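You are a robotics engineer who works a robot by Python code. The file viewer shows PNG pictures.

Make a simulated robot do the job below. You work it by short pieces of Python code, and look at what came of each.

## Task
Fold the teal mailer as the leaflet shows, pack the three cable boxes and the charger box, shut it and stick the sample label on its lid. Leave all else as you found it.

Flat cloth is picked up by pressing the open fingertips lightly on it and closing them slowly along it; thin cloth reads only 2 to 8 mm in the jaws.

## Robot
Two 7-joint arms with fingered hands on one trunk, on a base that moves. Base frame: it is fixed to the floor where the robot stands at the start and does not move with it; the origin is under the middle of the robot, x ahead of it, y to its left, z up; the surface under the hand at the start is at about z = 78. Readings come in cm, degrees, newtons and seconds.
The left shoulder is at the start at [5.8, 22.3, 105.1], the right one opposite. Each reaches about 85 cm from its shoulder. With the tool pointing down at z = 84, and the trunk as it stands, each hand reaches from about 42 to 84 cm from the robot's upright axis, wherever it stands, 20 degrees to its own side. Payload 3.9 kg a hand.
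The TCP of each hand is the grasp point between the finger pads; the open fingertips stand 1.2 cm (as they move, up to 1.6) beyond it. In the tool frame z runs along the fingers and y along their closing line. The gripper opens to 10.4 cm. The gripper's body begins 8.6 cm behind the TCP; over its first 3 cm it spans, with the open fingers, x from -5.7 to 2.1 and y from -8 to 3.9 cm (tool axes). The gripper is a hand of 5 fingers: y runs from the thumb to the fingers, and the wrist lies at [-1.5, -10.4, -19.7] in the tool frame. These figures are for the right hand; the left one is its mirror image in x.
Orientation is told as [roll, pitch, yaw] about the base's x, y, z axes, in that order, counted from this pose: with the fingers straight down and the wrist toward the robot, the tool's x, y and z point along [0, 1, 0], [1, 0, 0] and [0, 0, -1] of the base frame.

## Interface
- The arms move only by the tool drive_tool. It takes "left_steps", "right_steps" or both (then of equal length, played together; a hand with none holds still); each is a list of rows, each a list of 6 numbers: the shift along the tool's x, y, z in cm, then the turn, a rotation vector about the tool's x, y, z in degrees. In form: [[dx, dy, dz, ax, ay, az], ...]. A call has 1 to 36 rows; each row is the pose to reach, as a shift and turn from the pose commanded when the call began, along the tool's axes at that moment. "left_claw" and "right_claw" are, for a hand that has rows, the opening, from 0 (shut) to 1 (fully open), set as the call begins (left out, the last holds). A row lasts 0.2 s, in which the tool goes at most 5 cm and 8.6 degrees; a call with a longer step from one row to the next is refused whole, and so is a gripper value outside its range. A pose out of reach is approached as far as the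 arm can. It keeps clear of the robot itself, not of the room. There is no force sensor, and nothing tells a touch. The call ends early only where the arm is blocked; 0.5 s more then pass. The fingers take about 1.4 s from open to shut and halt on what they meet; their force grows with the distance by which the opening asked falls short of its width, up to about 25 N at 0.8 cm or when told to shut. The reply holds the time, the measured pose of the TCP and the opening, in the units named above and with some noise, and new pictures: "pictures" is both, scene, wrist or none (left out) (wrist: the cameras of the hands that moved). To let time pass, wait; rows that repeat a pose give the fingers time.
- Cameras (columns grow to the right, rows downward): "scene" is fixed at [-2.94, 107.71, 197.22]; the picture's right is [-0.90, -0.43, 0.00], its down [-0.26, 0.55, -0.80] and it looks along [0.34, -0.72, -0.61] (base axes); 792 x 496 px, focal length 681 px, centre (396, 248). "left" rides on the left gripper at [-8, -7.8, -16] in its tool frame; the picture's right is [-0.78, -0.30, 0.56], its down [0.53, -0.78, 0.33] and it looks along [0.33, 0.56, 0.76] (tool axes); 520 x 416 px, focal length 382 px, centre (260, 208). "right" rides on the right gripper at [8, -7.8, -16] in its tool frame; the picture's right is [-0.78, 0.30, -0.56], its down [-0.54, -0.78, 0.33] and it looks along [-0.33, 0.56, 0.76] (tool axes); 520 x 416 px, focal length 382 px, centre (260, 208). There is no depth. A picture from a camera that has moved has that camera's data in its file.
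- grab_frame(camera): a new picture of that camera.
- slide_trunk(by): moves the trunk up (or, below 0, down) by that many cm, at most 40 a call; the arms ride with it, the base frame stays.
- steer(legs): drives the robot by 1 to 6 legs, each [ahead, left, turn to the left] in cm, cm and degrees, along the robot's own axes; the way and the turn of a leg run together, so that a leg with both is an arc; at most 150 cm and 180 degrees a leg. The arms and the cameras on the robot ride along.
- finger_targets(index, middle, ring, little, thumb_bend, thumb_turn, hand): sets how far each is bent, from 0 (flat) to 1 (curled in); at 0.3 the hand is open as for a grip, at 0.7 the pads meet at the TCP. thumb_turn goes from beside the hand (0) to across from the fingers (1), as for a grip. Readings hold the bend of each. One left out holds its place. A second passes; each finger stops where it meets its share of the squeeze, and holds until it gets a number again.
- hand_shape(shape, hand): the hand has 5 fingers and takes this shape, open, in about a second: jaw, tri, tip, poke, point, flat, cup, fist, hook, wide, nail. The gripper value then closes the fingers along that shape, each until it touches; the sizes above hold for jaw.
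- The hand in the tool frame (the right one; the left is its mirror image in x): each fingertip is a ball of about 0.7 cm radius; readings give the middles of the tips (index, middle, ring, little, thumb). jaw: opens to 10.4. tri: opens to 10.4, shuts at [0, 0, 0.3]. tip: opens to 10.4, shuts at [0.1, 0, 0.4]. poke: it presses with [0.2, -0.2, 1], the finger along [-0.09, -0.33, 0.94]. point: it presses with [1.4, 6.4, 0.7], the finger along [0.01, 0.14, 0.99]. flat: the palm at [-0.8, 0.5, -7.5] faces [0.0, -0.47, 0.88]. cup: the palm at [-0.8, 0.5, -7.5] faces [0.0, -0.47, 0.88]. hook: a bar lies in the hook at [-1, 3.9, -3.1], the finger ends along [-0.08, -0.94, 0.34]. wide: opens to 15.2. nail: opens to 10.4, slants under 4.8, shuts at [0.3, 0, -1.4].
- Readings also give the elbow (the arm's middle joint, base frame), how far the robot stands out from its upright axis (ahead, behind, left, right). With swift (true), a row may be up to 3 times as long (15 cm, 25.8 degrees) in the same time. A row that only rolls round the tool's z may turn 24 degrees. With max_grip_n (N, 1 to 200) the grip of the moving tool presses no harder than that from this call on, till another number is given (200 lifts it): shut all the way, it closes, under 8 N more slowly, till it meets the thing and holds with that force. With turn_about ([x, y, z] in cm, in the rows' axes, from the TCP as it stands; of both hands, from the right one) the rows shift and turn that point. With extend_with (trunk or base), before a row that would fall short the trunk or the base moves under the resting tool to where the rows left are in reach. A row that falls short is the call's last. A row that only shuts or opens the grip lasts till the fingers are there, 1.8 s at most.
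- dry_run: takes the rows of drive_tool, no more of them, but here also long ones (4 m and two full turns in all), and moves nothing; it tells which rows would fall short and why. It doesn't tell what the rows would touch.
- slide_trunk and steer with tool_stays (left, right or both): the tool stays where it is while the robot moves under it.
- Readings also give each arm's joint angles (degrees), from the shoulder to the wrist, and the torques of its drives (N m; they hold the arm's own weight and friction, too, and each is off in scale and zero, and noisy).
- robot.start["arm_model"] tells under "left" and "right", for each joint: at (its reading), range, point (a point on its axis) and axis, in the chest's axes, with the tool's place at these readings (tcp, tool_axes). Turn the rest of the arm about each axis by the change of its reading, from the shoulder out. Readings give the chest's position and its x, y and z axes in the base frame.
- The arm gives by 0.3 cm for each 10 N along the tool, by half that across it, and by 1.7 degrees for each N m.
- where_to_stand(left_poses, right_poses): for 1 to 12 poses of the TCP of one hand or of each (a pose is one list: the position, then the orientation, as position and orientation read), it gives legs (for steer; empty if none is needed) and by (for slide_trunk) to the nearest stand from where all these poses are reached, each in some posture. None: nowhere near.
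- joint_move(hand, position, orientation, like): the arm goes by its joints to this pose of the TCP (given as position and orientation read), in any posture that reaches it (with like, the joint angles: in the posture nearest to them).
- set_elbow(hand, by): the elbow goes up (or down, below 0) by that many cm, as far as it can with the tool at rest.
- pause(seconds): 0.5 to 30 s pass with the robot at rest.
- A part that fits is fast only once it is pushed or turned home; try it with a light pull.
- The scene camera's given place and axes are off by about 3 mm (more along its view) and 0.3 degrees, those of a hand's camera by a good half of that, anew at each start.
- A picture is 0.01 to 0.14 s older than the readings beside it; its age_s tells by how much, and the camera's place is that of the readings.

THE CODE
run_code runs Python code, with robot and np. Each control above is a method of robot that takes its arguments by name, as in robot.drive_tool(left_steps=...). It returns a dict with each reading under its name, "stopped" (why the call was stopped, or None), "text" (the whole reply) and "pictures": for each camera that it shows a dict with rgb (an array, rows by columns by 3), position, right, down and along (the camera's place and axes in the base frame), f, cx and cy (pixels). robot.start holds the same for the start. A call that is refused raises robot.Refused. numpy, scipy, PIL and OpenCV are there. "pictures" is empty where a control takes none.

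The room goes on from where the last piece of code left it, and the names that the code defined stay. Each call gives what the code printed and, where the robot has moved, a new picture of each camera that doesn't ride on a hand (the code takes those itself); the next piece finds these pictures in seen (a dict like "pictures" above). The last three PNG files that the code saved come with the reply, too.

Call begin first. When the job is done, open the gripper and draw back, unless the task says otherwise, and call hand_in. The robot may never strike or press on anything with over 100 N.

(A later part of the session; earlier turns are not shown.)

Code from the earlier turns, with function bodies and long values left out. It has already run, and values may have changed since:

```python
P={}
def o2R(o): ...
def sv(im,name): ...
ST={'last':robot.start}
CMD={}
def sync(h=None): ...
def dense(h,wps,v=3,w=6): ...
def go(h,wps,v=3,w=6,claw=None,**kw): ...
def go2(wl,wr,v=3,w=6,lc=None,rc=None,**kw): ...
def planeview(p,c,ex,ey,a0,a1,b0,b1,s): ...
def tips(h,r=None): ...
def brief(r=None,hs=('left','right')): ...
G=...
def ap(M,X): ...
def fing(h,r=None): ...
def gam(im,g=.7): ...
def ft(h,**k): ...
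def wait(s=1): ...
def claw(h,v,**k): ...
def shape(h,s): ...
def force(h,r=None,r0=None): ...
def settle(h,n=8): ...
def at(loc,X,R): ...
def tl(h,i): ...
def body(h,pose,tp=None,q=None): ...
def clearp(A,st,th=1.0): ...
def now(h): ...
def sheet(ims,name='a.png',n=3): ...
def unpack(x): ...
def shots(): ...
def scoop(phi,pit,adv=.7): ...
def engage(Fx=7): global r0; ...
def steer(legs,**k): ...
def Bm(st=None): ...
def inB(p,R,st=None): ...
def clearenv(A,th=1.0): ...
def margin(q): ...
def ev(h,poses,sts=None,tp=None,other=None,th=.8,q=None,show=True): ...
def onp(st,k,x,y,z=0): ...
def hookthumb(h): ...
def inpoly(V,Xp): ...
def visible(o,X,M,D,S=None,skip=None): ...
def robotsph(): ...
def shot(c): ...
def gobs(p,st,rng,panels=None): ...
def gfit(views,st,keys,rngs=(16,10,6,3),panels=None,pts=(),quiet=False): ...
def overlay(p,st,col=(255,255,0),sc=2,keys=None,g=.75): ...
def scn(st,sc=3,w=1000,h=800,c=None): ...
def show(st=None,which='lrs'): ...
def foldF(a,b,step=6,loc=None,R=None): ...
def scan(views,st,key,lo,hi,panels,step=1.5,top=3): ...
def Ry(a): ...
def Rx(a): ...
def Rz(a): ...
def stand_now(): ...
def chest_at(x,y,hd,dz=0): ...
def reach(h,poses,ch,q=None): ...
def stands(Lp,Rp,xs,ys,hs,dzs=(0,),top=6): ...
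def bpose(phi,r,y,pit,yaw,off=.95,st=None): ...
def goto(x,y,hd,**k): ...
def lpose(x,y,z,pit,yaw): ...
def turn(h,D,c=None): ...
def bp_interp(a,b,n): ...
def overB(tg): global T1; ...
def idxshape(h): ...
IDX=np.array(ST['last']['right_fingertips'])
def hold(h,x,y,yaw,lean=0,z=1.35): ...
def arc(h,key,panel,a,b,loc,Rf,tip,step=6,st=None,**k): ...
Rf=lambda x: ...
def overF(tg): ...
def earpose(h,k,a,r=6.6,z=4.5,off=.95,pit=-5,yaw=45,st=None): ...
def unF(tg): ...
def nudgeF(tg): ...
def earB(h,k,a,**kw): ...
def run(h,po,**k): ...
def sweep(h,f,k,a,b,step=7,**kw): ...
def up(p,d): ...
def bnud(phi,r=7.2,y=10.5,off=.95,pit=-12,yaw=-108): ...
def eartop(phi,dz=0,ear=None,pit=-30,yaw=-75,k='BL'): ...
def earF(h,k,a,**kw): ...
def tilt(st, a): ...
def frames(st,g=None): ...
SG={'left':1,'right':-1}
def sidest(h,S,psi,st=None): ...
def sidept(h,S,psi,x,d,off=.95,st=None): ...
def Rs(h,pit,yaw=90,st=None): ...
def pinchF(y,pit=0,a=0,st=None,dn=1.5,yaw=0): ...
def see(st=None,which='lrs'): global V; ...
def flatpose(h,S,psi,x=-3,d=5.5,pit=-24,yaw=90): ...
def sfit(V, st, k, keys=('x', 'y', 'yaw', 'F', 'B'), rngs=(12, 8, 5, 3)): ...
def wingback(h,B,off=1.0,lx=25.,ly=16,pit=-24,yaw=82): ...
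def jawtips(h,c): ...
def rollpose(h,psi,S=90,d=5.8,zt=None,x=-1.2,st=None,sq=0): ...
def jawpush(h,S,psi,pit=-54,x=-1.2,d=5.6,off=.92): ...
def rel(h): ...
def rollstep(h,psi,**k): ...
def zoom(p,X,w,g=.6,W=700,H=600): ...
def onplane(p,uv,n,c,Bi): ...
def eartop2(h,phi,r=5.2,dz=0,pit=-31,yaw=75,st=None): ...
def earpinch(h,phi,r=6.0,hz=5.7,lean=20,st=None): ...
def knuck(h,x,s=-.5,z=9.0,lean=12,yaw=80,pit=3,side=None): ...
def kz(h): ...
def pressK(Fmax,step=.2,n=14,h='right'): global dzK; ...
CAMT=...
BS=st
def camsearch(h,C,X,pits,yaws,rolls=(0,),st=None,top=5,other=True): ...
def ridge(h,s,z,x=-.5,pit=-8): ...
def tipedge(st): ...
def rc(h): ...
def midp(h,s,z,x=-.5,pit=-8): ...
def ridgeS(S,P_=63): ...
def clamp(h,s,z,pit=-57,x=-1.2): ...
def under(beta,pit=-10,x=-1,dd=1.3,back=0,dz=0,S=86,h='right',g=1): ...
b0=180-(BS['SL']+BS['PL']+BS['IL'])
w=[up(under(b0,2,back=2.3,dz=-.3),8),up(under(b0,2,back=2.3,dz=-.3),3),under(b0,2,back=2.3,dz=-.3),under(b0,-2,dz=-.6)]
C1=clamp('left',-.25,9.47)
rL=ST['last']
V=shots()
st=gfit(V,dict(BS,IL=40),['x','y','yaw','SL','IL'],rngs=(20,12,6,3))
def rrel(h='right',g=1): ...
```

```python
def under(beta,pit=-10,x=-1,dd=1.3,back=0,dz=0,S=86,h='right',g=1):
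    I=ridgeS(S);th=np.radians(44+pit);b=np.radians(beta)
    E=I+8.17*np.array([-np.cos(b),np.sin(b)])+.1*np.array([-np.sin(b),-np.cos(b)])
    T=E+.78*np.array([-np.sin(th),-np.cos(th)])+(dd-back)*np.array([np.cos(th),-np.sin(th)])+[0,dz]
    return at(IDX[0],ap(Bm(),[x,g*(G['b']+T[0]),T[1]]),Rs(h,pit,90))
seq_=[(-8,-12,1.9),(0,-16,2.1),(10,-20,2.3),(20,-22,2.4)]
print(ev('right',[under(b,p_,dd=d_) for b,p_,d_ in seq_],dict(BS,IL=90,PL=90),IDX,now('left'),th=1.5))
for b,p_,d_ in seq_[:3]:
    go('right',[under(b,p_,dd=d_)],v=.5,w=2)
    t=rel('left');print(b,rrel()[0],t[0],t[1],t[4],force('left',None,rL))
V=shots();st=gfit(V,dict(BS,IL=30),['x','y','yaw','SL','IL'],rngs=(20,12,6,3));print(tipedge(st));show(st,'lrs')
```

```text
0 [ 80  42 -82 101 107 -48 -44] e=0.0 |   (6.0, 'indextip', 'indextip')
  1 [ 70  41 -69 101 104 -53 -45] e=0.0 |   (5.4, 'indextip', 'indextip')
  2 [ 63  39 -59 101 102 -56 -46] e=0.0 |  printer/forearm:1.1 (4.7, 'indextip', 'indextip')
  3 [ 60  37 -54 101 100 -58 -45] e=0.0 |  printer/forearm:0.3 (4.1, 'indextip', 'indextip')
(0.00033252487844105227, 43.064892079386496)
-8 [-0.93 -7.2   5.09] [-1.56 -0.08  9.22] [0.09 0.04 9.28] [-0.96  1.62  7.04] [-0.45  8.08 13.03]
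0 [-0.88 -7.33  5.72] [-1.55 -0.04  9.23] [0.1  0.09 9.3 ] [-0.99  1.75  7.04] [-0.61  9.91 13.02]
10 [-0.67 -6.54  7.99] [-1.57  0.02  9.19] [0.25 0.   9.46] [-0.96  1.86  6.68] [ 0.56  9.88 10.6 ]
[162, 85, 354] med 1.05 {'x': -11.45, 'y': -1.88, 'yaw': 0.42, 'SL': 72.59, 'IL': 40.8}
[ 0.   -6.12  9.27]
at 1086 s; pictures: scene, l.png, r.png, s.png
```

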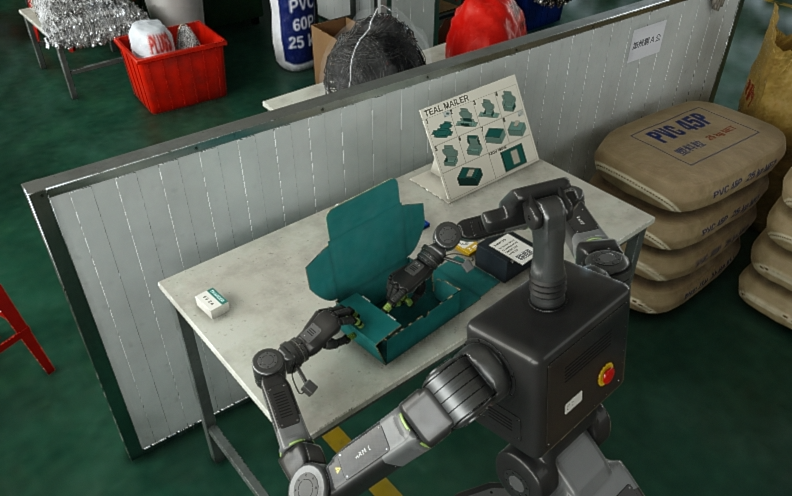

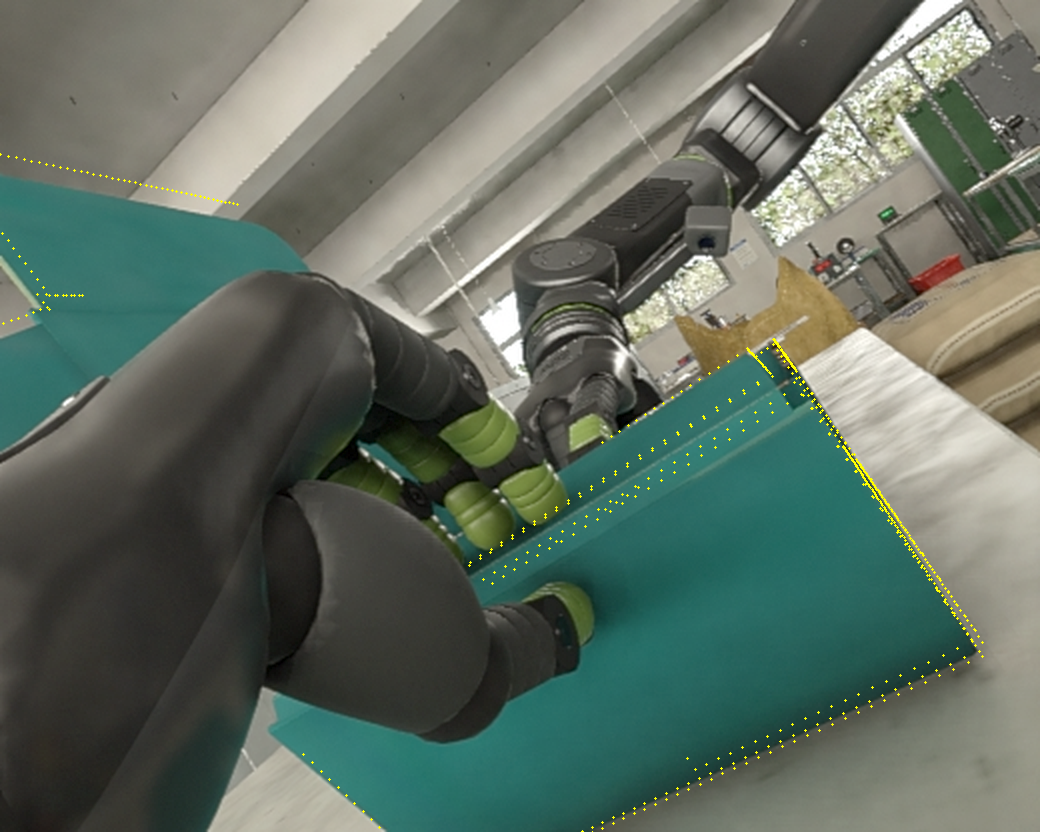

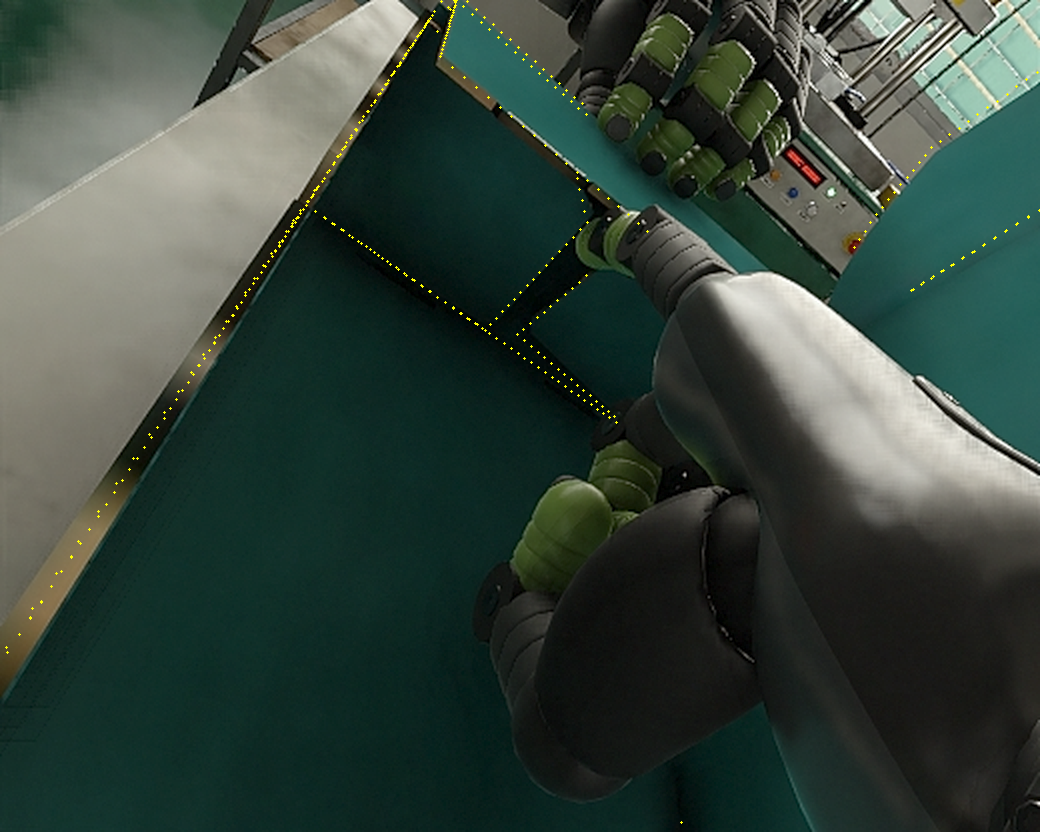

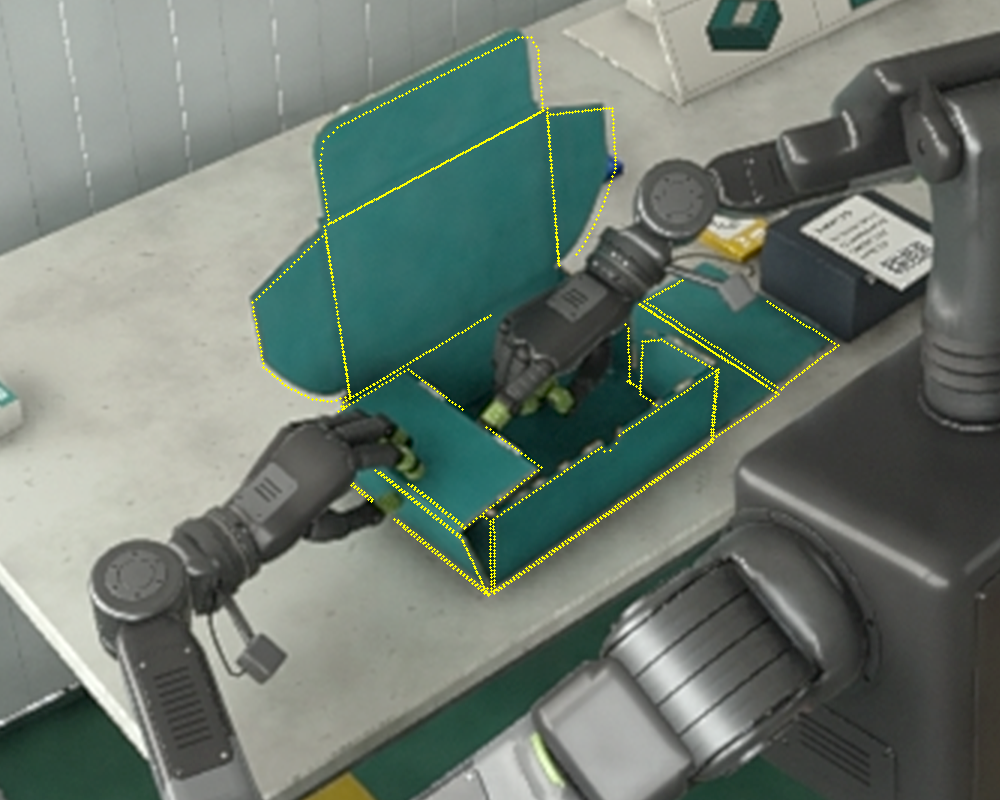

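```python
st=gfit(V,dict(st,rol=0,z=.19),['x','y','yaw','rol','z','SL','IL','B','F'],rngs=(20,12,6,3));print(tipedge(st))
sheet([zoom(P['scene'],ap(Bm(),[0,-28,2]),30,.7),zoom(P['scene'],ap(Bm(),[-6,8,5]),22,.6)],'a.png',2);show(st,'s');brief();fing('right')
```

```text
[159, 104, 358] med 0.60 {'x': -11.52, 'y': -2.0, 'yaw': 0.23, 'rol': -1.29, 'z': 0.4, 'SL': 73.14, 'IL': 40.61, 'B': 83.09, 'F': 89.84}
[-0.   -6.21  9.45]
t=1085.6 
 l p=[-12.59  13.66   8.1 ] o=[  0.5 -57.4 -91. ] op=1.84 err=[0.24 0.4  0.63] aerr=0.7 j=[ 35  43 -25  91 140 -71 -82] el=[-40  44   7]
 r p=[-11.41  -2.17   2.69] o=[ -0.  -19.8  88.8] op=8.37 err=[ 0.3  -0.11 -0.1 ] aerr=0.2 j=[ 89  43 -95 101 127 -36 -58] el=[-28 -43  23]
right fingers op 8.37 bend [0.03, 0.93, 0.95, 0.96, 1.0, 1.0] tips [[1.2, 9.29, -2.29], [-0.96, -0.29, -4.74], [-2.48, -0.7, -5.51], [-3.78, -0.84, -6.19], [0.59, -0.22, -4.05]]
at 1086 s; pictures: a.png, s.png
```

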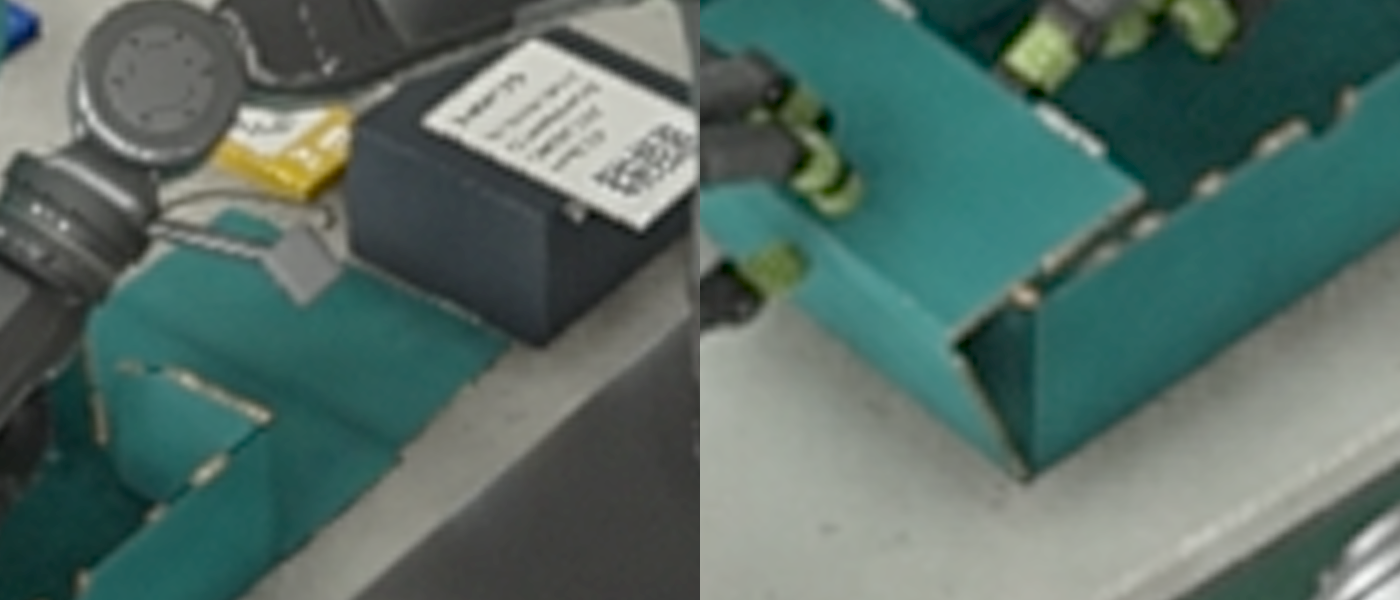

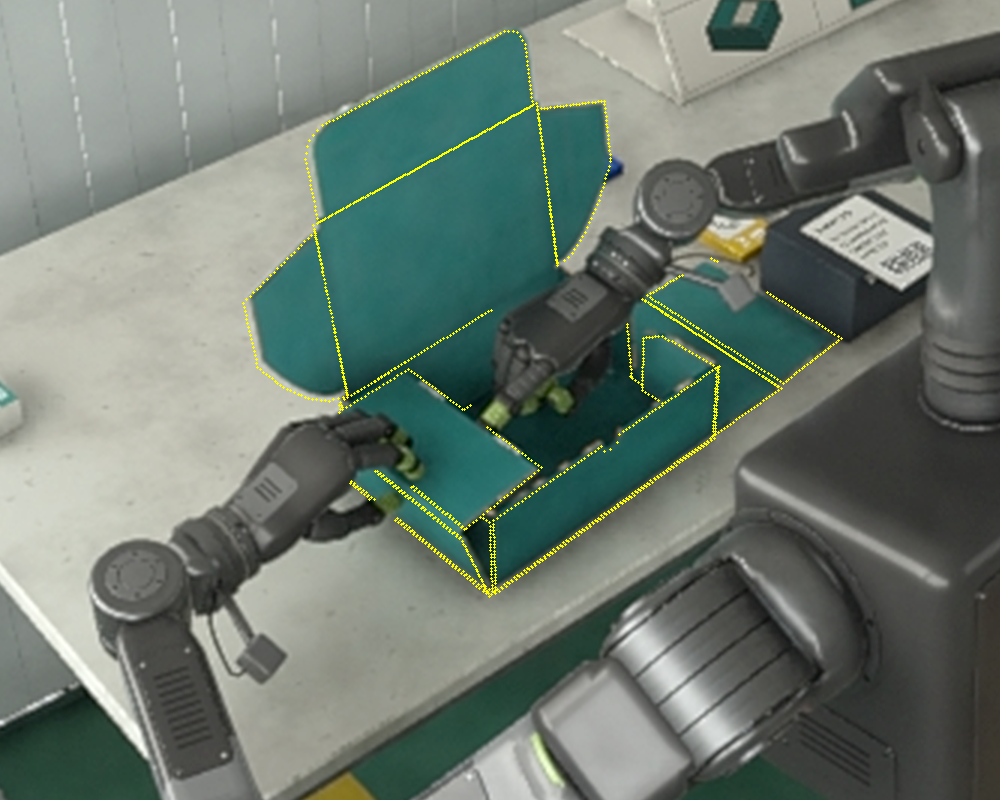

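```python
p,R=CMD['left'];go('left',[(p+[0,.5,1.6],R),(p+[0,4,4],R)],v=.5)
go('right',[under(-8,-14,dd=1.2),under(-16,-10,dd=0),under(-16,-6,dd=-2.5)],v=.7,w=2)
p,R=CMD['right'];go('right',[(p+[0,0,7],R)],v=2)
V=shots();st=gfit(V,dict(st,rol=0,z=.19,SL=82,IL=58),['x','y','yaw','SL','IL','B','F'],rngs=(20,12,6,3));print(tipedge(st));show(st,'lrs')
```

```text
[113, 130, 393] med 0.62 {'x': -11.52, 'y': -1.99, 'yaw': 1.26, 'SL': 81.44, 'IL': 48.21, 'B': 80.49, 'F': 90.24}
[-0.   -7.3   7.17]
at 1093 s; pictures: scene, l.png, r.png, s.png
```

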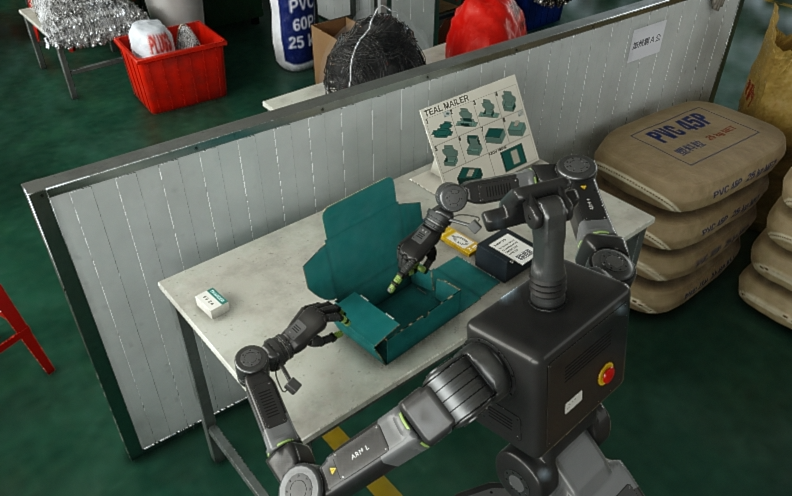

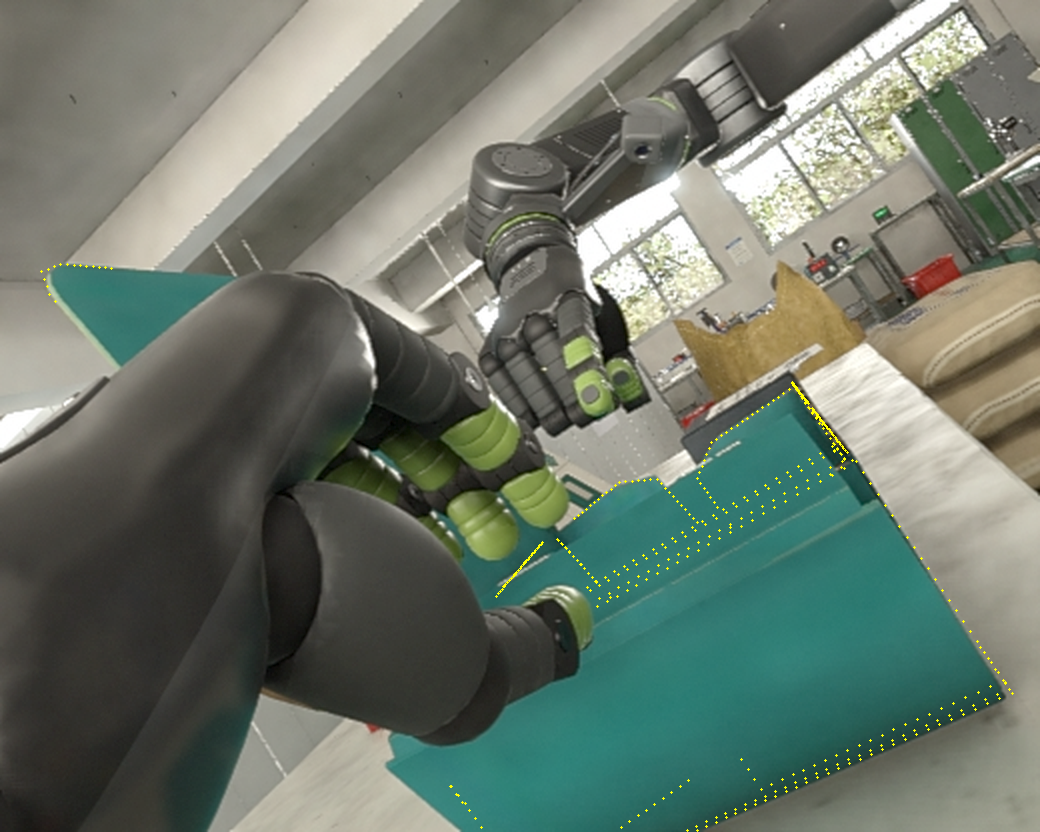

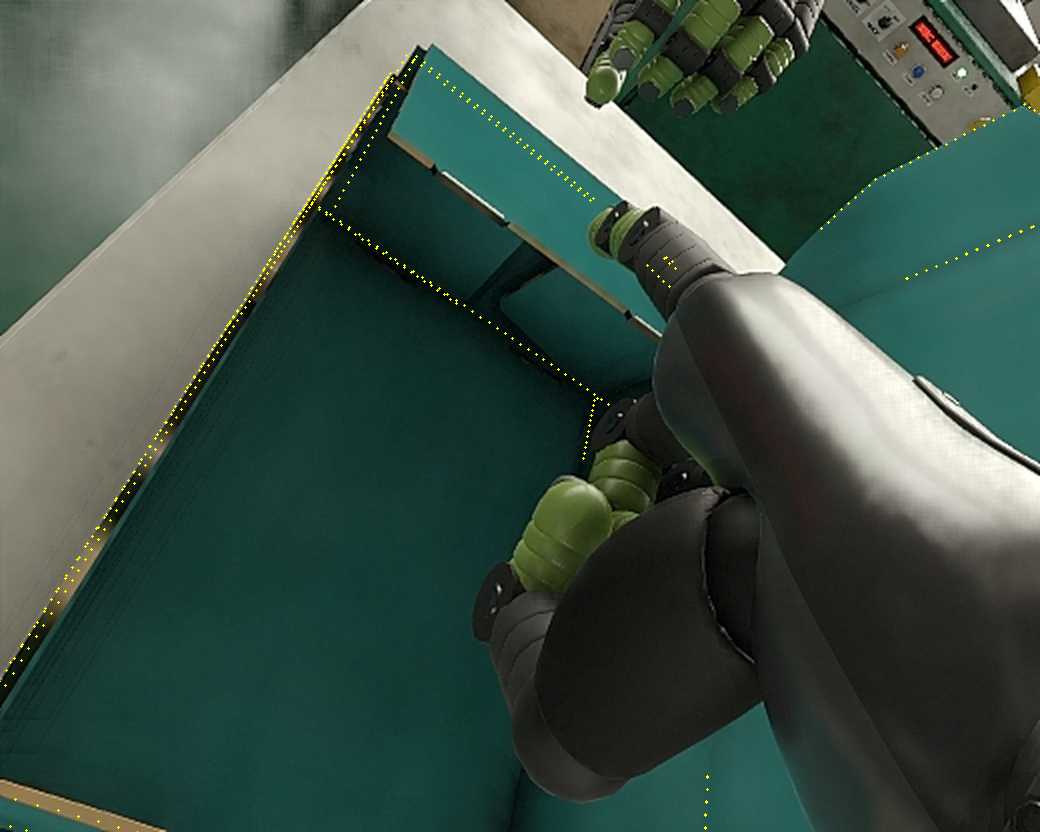

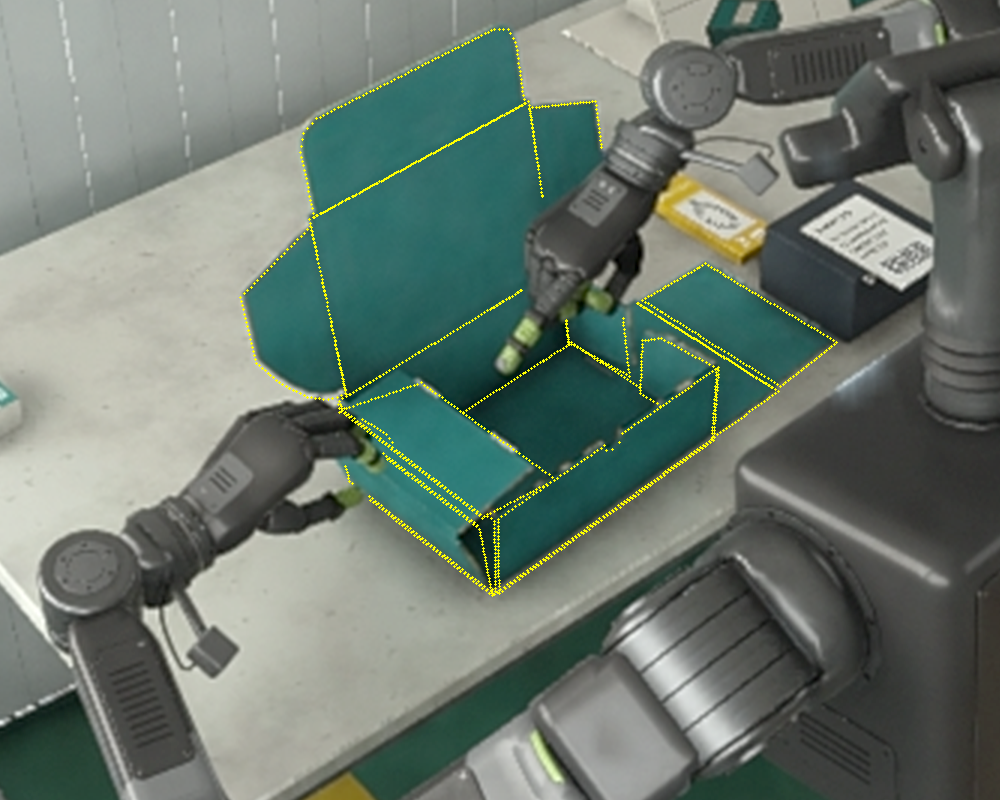

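```python
BS=gfit(V,dict(st,SL=68,IL=49),['x','y','yaw','SL','IL','B','F'],rngs=(20,12,6,3))
p,R=CMD['left'];go('left',[(p+[0,6,8],R),(np.array([-14,44,22.]),Rs('left',-20,80))],v=3,w=8)
go('right',[up(pinchF(-2.8),7)],v=3,w=8)
shape('right','tri');claw('right',.35);settle('right')
p0=pinchF(-2.8);B1=dict(BS,x=-11,y=17,yaw=0);p1=pinchF(-2.8,st=B1)
print(ev('right',[p0,p1],[BS,B1],None,now('left'),th=1));print(clearp(now('left'),B1,3))
brief();print({k:v for k,v in ST['last'].items() if 'stand' in k or 'out' in k})
```

```text
[149, 180, 382] med 0.51 {'x': -11.34, 'y': -2.05, 'yaw': 1.33, 'SL': 68.13, 'IL': 40.81, 'B': 80.88, 'F': 88.41}
  0 [ 113   28 -105  138   56  -88  112] e=0.0 |   (38.1, 'cam', 'index')
  1 [107  -7 -98 107  62 -95 115] e=0.0 |   (20.6, 'cam', 'index')
(0.00020899760044758474, 6.215655987093498)

t=1104.1 
 l p=[-13.9   43.75  21.92] o=[ -0.  -20.3 -78.6] op=1.57 err=[ 0.1  -0.25 -0.08] aerr=0.3 j=[  63   70  -18   73  126 -106  -64] el=[-41  53  23]
 r p=[-20.29  -4.98  13.89] o=[-0.2  0.1  1.5] op=3.59 err=[-0.19  0.07 -0.24] aerr=0.3 j=[ 137   25 -112  136   75  -74  112] el=[-28 -35  46]
{'stands out': [49.9, 42.1, 65.5, 41.6]}
at 1104 s; pictures: scene
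```

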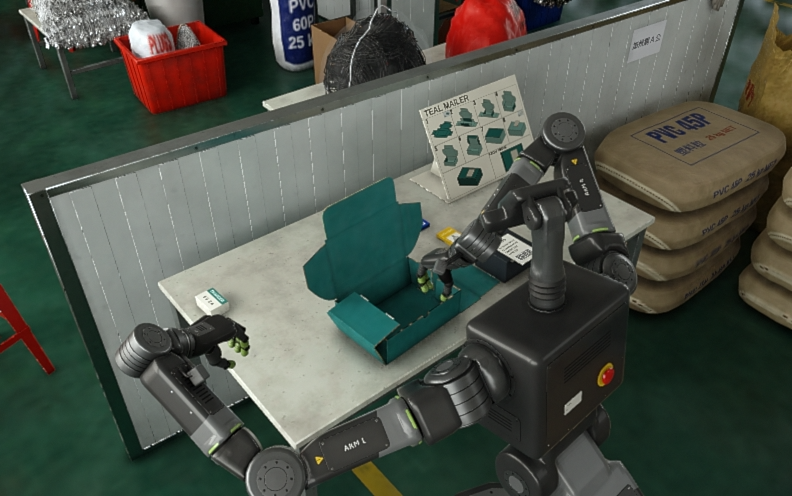

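```python
go('right',[p0],v=2)
claw('right',0,max_grip_n=15);wait(.5)
go('right',[up(p0,[0,1.5,.1]),up(p1,.1),p1],v=1.5)
claw('right',.35,max_grip_n=200);wait(.5)
go('right',[up(p1,7)],v=2)
BS=B1
r=goto(-57.7,17.5,0,tool_stays='both');print(r['stopped']);sync();print(stand_now());brief()
V=shots();BS=gfit(V,BS,['x','y','yaw','SL','IL','B','F'],rngs=(30,20,12,6,3));show(BS,'rs')
```

```text
robot at [-58.17  17.71   0.  ] -0.09999999999999787
None
[-58.17  17.71  -0.1 ]
t=1119.0 
 l p=[-14.03  43.91  21.98] o=[  0.  -20.2 -78.7] op=1.57 err=[0. 0. 0.] aerr=0.0 j=[ 61  64 -22 102 122 -84 -42] el=[-40  69  20]
 r p=[-19.87  14.24  14.01] o=[-0.2  0.1 -0.1] op=3.64 err=[0. 0. 0.] aerr=0.0 j=[114  25 -89 134  69 -98 108] el=[-23 -17  36]
[365, 106, 379] med 0.57 {'x': -11.31, 'y': 15.83, 'yaw': -7.79, 'SL': 65.75, 'IL': 41.72, 'B': 80.4, 'F': 91.72}
at 1119 s; pictures: scene, r.png, s.png
```

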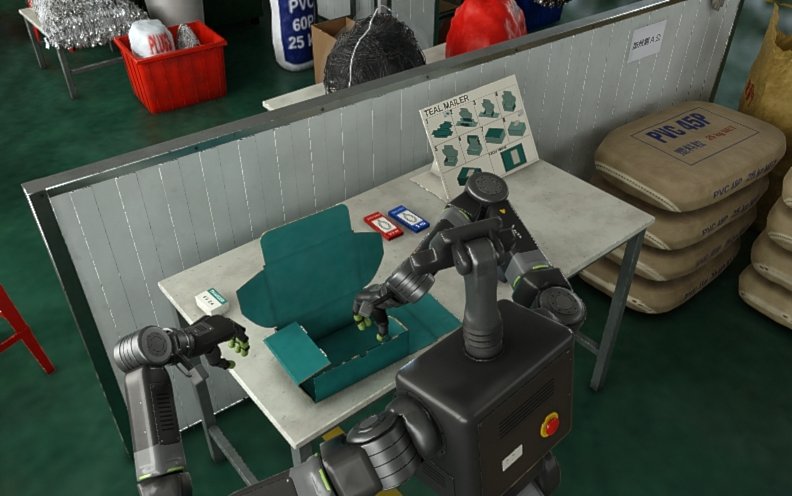

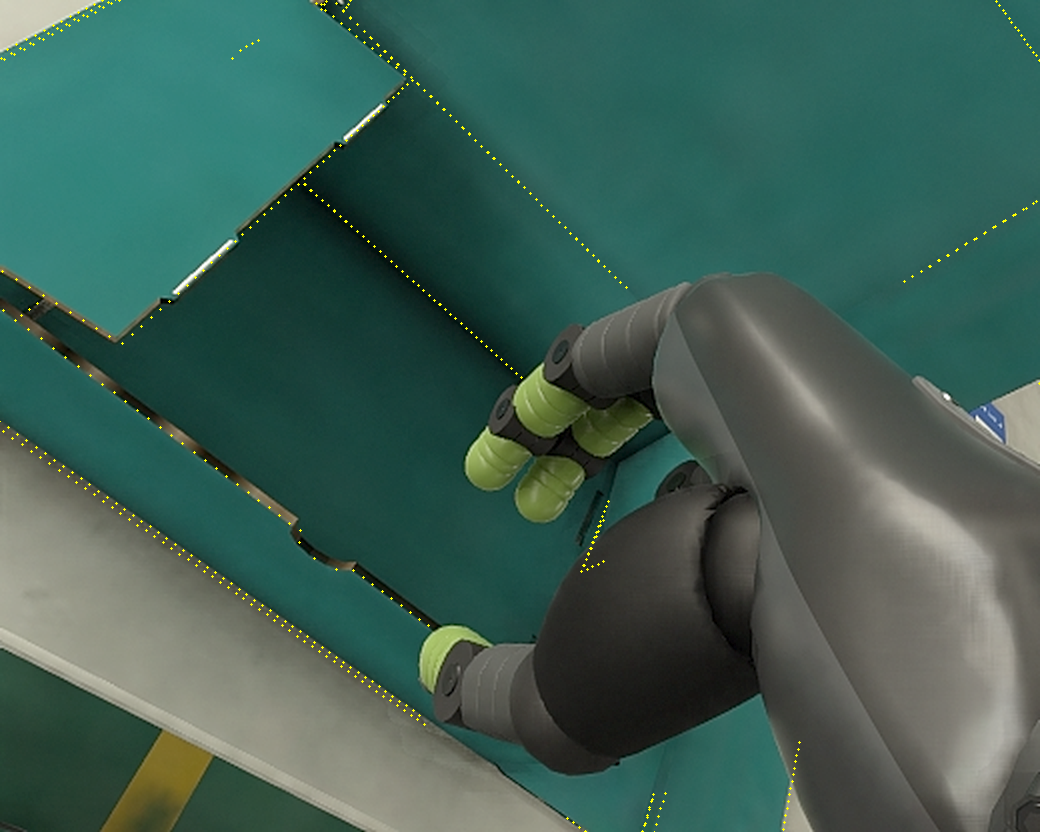

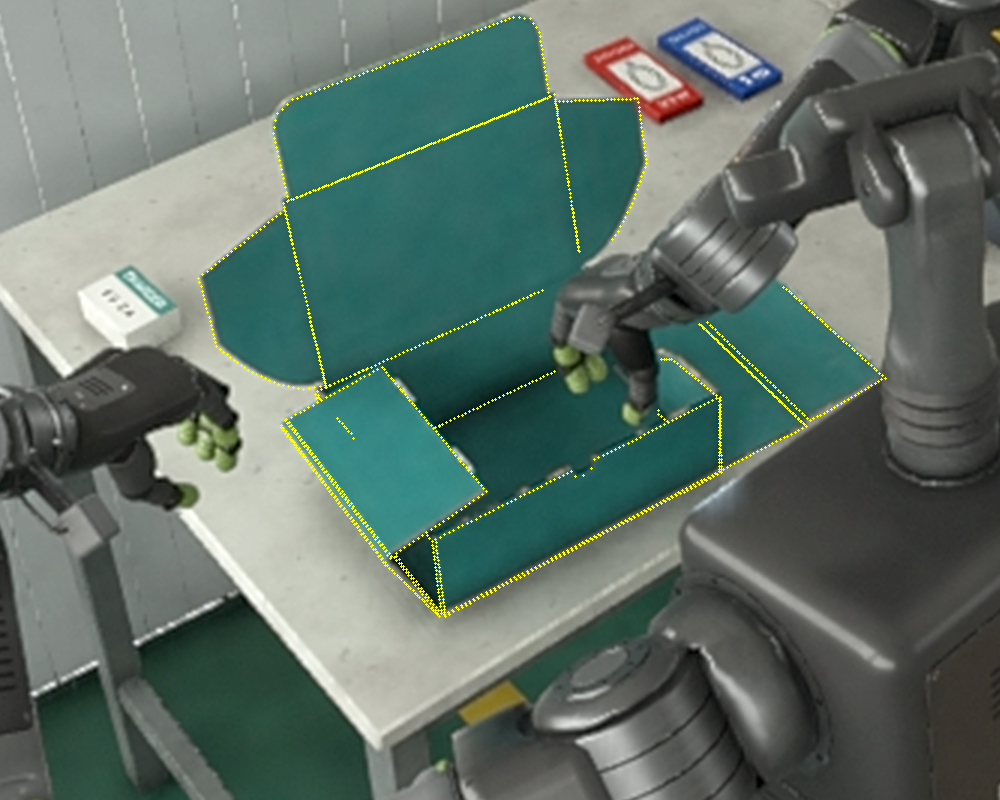

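```python
Xs=onp(BS,'PL',-8.25,21.45,-.1)
o1=camsearch('right',Xs+[-10,-4,8],Xs,range(-50,1,10),range(0,76,15),(0,-20,20))
o2=camsearch('left',Xs+[-10,4,7],Xs,range(-60,1,10),range(-90,1,15),(0,-20,20))
```

```text
(13.2, -20, -30, -15, array([333., 227.]), np.float64(3.8), array([-11.7,  34.9,   3.6]), array([ 13.,  56., -20., 131.,  33., -34.,  41.]), array([-49.,  67.,   9.]), array([-27.,  47.,  14.]))
(12.7, 0, -50, -30, array([450., 341.]), np.float64(5.5), array([-8.3, 35.2, 10.7]), array([ 10.,  44.,  -9., 131.,  36., -28.,  12.]), array([-50.,  63.,   4.]), array([-26.,  47.,  15.]))
(12.6, 20, 0, -45, array([269.,  75.]), np.float64(4.5), array([-12.6,  40.6,   2.8]), array([ 49.,  62., -45., 131.,  47., -70.,   9.]), array([-41.,  69.,  16.]), array([-24.,  44.,  22.]))
(12.2, 0, -40, -30, array([407., 272.]), np.float64(4.9), array([-9.2, 35.7,  7.8]), array([ 15.,  53., -16., 132.,  32., -33.,  24.]), array([-49.,  66.,   8.]), array([-26.,  47.,  16.]))
(12.0, 0, -30, -30, array([367., 211.]), np.float64(4.8), array([-10.5,  36.5,   5.1]), array([ 21.,  61., -25., 132.,  34., -39.,  29.]), array([-47.,  68.,  12.]), array([-26.,  47.,  17.]))
at 1119 s; pictures: none, as the robot has not moved
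```

```python
R=o2R([0,-40,-30]);p=Xs+[-10,4,8]-R@CAMT['left'][0]
w=[(p+[0,5,7],R),(p,R)]
for q_ in dense('left',w,3,8):
    c_=clearp(body('left',q_),BS,1.5)+clearenv(body('left',q_),1.5)
    if c_: print(c_)
go('left',w,w=8)
def endview(p,st,g=1,w=2.5):
    k='L' if g>0 else 'R'
    Mb=Bm(st);X=onp(st,'P'+k,-8.25,g*21.45,-.1)
    return gam(planeview(p,X,-Mb[:3,1],Mb[:3,2],-w,w,-2,2,180),.6)
V=shots();BS=gfit(V,BS,['x','y','yaw','SL','IL','B','F'],rngs=(12,6,3));sv(endview(P['left'],BS),'a.png');show(BS,'l')
```

```text
[82, 99, 343] med 0.41 {'x': -11.27, 'y': 15.78, 'yaw': -7.84, 'SL': 65.23, 'IL': 42.71, 'B': 80.34, 'F': 91.33}
at 1122 s; pictures: scene, a.png, l.png
```

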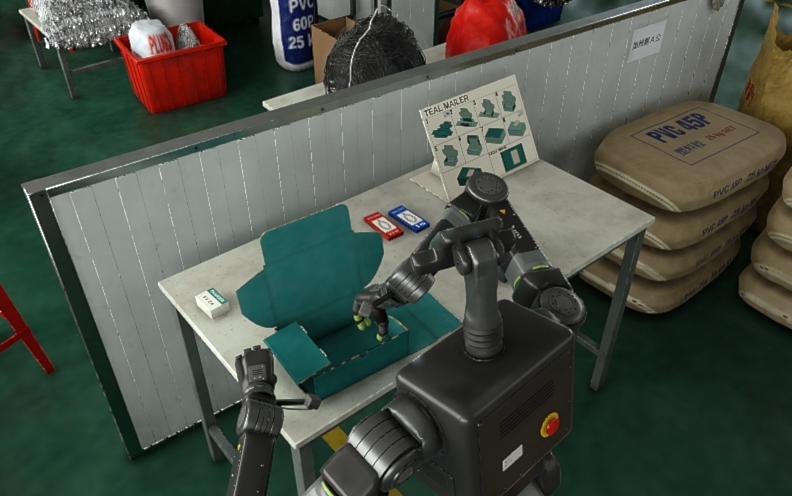

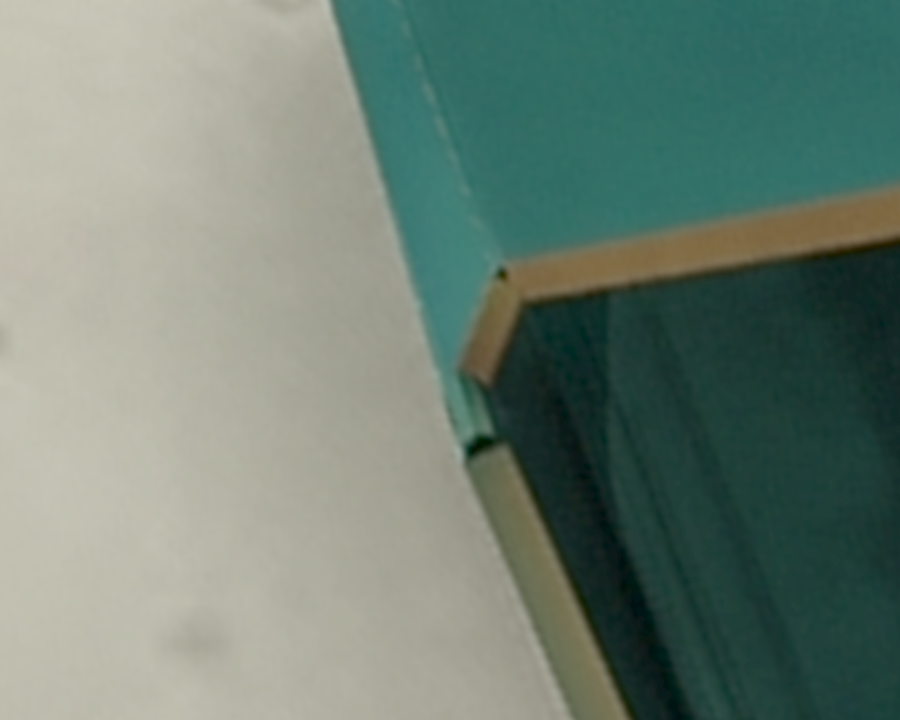

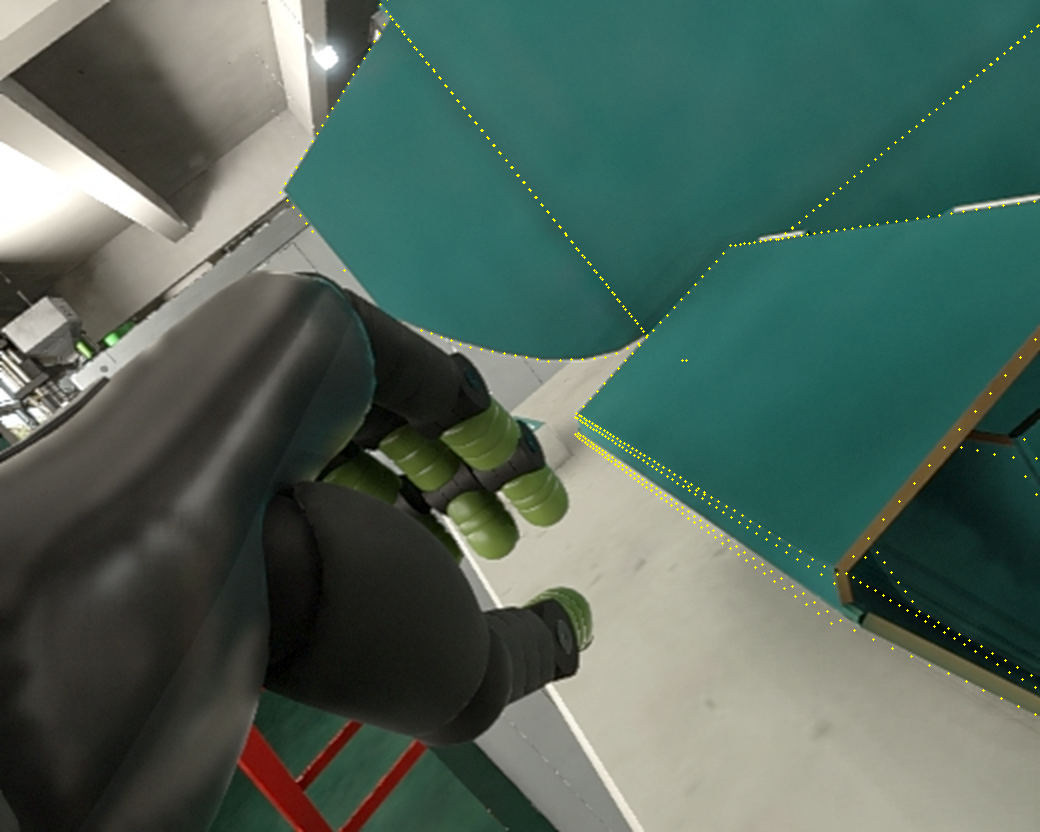

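```python
BS.update(PL=46.5,IL=58.5,SL=65.5)
p,R=CMD['left'];go('left',[(p+[0,6,6],R),(np.array([-10,46,14.]),Rs('left',-57,90))],v=3,w=8)
go('right',[up(hold('right',0,-4,88),[-1,0,13])],v=3,w=8)
shape('right','jaw');ft('right',index=0,middle=0,ring=0,little=0,thumb_bend=.3,thumb_turn=1);settle('right');fing('right')
TF=np.array(ST['last']['right_fingertips'])
def thumbhold(pit,y=-9.0,x=-1.5,z=1.1,h='right',g=1): return at(TF[4],ap(Bm(),[x,g*y,z]),Rs(h,pit,90))
for pit in (-10,-18,-26):
    po=thumbhold(pit);Bi=np.linalg.inv(Bm())
    print(pit,[np.round(ap(Bi,po[0]+po[1]@t)-[0,G['b'],0],1) for t in TF[:3]])
    ev('right',[po],BS,None,None,th=1.5)
```

```text
right fingers op 14.27 bend [0.0, 0.0, 0.0, 0.0, 0.32, 1.0] tips [[1.2, 9.66, -2.51], [-1.06, 10.61, -1.98], [-3.18, 9.72, -2.39], [-5.42, 7.75, -3.83], [0.02, -5.94, 0.08]]
-10 [array([-2.7, -6.9,  6.4]), array([-0.4, -5.9,  6. ]), array([ 1.7, -6.9,  6.3])]
  0 [ 75  46 -75 109  94 -50 -28] e=0.0 | base/thumbtip:0.2+ table/thumbtip:0.3 
-18 [array([-2.7, -7.8,  8.4]), array([-0.4, -6.7,  8.2]), array([ 1.7, -7.7,  8.3])]
  0 [ 70  49 -70 110 101 -45 -36] e=0.0 | base/thumbtip:0.2+ FR/thumb:1.0+ table/thumbtip:0.3 
-26 [array([-2.7, -9. , 10.3]), array([-0.4, -7.9, 10.2]), array([ 1.7, -8.9, 10.2])]
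  0 [ 62  51 -64 110 109 -42 -47] e=0.0 | base/thumbtip:0.2+ FR/thumb:0.2+ FR/thumbtip:1.2+ table/thumbtip:0.3
at 1134 s; pictures: scene
```

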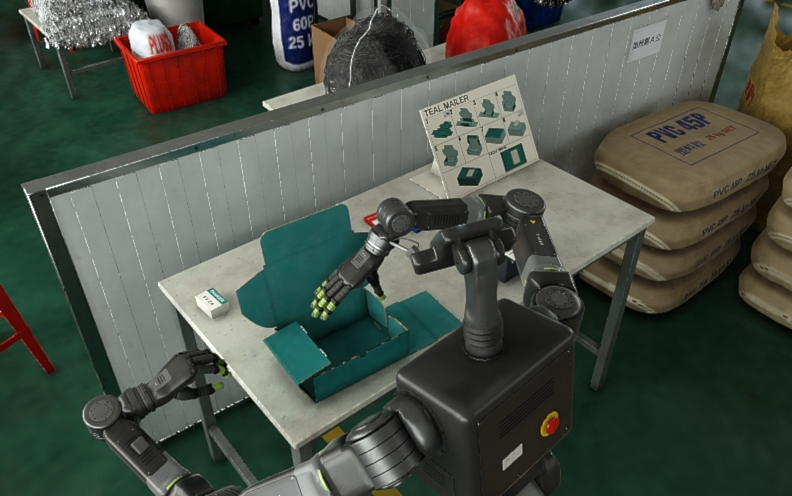

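```python
T0=thumbhold(-10,-9.3,z=1.7);T1=thumbhold(-10,-7.6,z=1.7);TH_=thumbhold(-10,-7.6,z=1.2)
go('right',[up(T0,11),T0,T1],v=2)
rR=go('right',[TH_],v=.3)
for dz in (.2,.4,.6,.8,1.0):
    go('right',[up(TH_,-dz)]);f=force('right',None,rR);print(dz,rrel()[4],rrel()[1],f)
    if f[2]>8: break
dzT=dz
def clampS(h,S,r=7.7,pit=-57,x=-1.2,off=.95):
    a=np.radians(S);s=r*np.cos(a)+off*np.sin(a);z=.1+r*np.sin(a)-off*np.cos(a)
    return at(tl(h,4)*[0,1,1],ap(Bm(),[x,SG[h]*(G['b']+s),z]),Rs(h,pit,90))
w=[clampS('left',64,7.9,off=3.5),clampS('left',64,7.9),clampS('left',72,7.85),clampS('left',80,7.75),clampS('left',89.5,7.65)]
ev('left',w,[dict(BS,SL=s_) for s_ in (65.5,65.5,72,80,89.5)],None,now('right'),th=1.)
fing('left')
```

```text
0.2 [ -1.55 -20.37   0.94] [-0.46 -4.45  5.9 ] [0.13 0.93 0.05]
0.4 [ -1.92 -20.87   0.96] [-0.33 -4.45  5.8 ] [1.24 0.7  0.52]
0.6 [ -2.16 -20.88   0.95] [-0.19 -4.56  5.85] [ 1.04 -0.67  3.71]
0.8 [ -2.17 -20.8    0.97] [-0.21 -4.52  5.78] [-0.18 -1.95  7.4 ]
1.0 [ -2.32 -20.83   0.83] [-0.34 -4.47  5.55] [0.06 0.49 9.2 ]
  0 [ 42  30 -12  72 127 -96 -78] e=0.0 | SL/middletip:0.9- SL/indextip:0.8- PL/middletip:0.9- PL/indextip:0.8-  (8.4, 'middletip', 'middletip')
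  1 [ 41  27 -11  77 125 -94 -74] e=0.0 | SL/thumbtip:0.4- PL/ringtip:0.6- PL/middletip:0.4+ PL/thumbtip:0.5- PL/indextip:0.4+ IL/ringtip:0.5- IL/middletip:0.2- IL/indextip:0.1-  (6.7, 'middletip', 'middletip')
  2 [ 41  26 -10  78 124 -93 -73] e=0.0 | SL/thumbtip:0.2- PL/ringtip:0.8- PL/middletip:0.6- PL/thumbtip:0.4- PL/indextip:0.6+ IL/ringtip:0.7- IL/middletip:0.4- IL/indextip:0.4-  (6.1, 'middletip', 'middletip')
  3 [ 41  25 -10  80 123 -92 -72] e=0.0 | SL/thumbtip:0.2- PL/ringtip:0.8- PL/middletip:0.6- PL/thumbtip:0.4- PL/indextip:0.6- IL/ringtip:0.8- IL/middletip:0.5- IL/indextip:0.5-  (5.4, 'middletip', 'middletip')
  4 [ 40  24 -11  81 122 -90 -71] e=0.0 | FL/thumbtip:0.8- SL/thumbtip:0.2- PL/ringtip:0.9- PL/middletip:0.6- PL/thumbtip:0.5- PL/indextip:0.6- IL/ringtip:0.9- IL/middletip:0.6- IL/indextip:0.6-  (4.5, 'indextip', 'index')
left jaw op 1.57 bend [0.63, 0.64, 0.64, 0.64, 0.64, 1.0] tips [[-0.6, 1.47, 0.45], [1.06, 1.46, 0.39], [2.79, 1.57, 0.02], [4.1, 1.68, -1.21], [0.01, -1.55, 0.37]]
at 1140 s; pictures: scene
```

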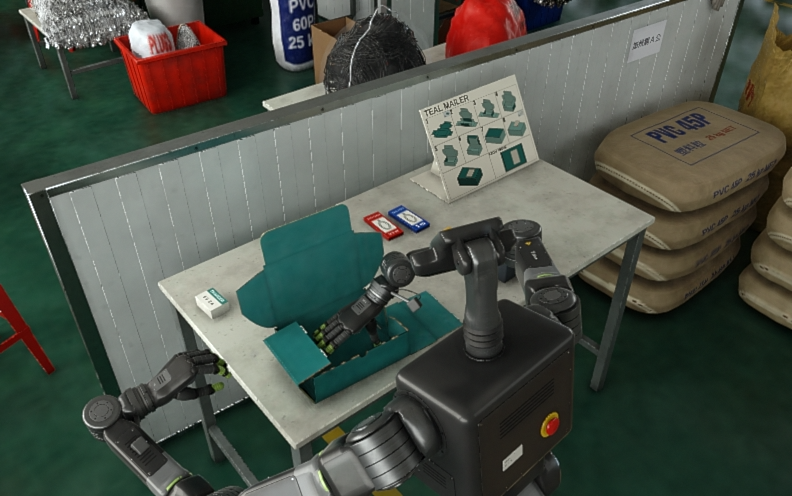

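```python
claw('left',.22);settle('left');fing('left')
w=[clampS('left',64,7.7,-63,off=3.5),clampS('left',64,7.7,-63),clampS('left',72,7.5,-63),clampS('left',80,7.2,-63),clampS('left',89.5,6.9,-63)]
go('left',[up(w[0],[0,2,1]),w[0]],v=2);go('left',w[1:],v=.7)
rL=ST['last'];print(rel('left'))
V=shots();st=gfit(V,dict(BS,SL=89,IL=38),['x','y','yaw','SL','IL','B'],rngs=(20,12,6,3));print(tipedge(st));show(st,'lrs');print(rrel())
```

```text
left jaw op 2.29 bend [0.61, 0.61, 0.61, 0.61, 0.61, 1.0] tips [[-0.62, 1.74, 0.28], [1.06, 1.92, 0.44], [2.83, 1.93, -0.03], [4.31, 2.09, -1.22], [0.01, -1.91, 0.2]]
[[-1.84 -0.57 10.31]
 [-0.16 -0.8  10.39]
 [ 1.61 -0.39 10.61]
 [ 3.1   0.58 11.3 ]
 [-1.25  0.93  7.06]]
[122, 75, 361] med 0.61 {'x': -11.26, 'y': 15.72, 'yaw': -7.26, 'SL': 91.35, 'IL': 39.14, 'B': 81.02}
[ 0.   -8.82  9.54]
[[ -2.52  -5.45   5.91]
 [ -0.25  -4.46   5.56]
 [  1.86  -5.39   5.81]
 [  4.11  -7.51   6.92]
 [ -2.26 -20.81   0.88]]
at 1146 s; pictures: scene, l.png, r.png, s.png
```

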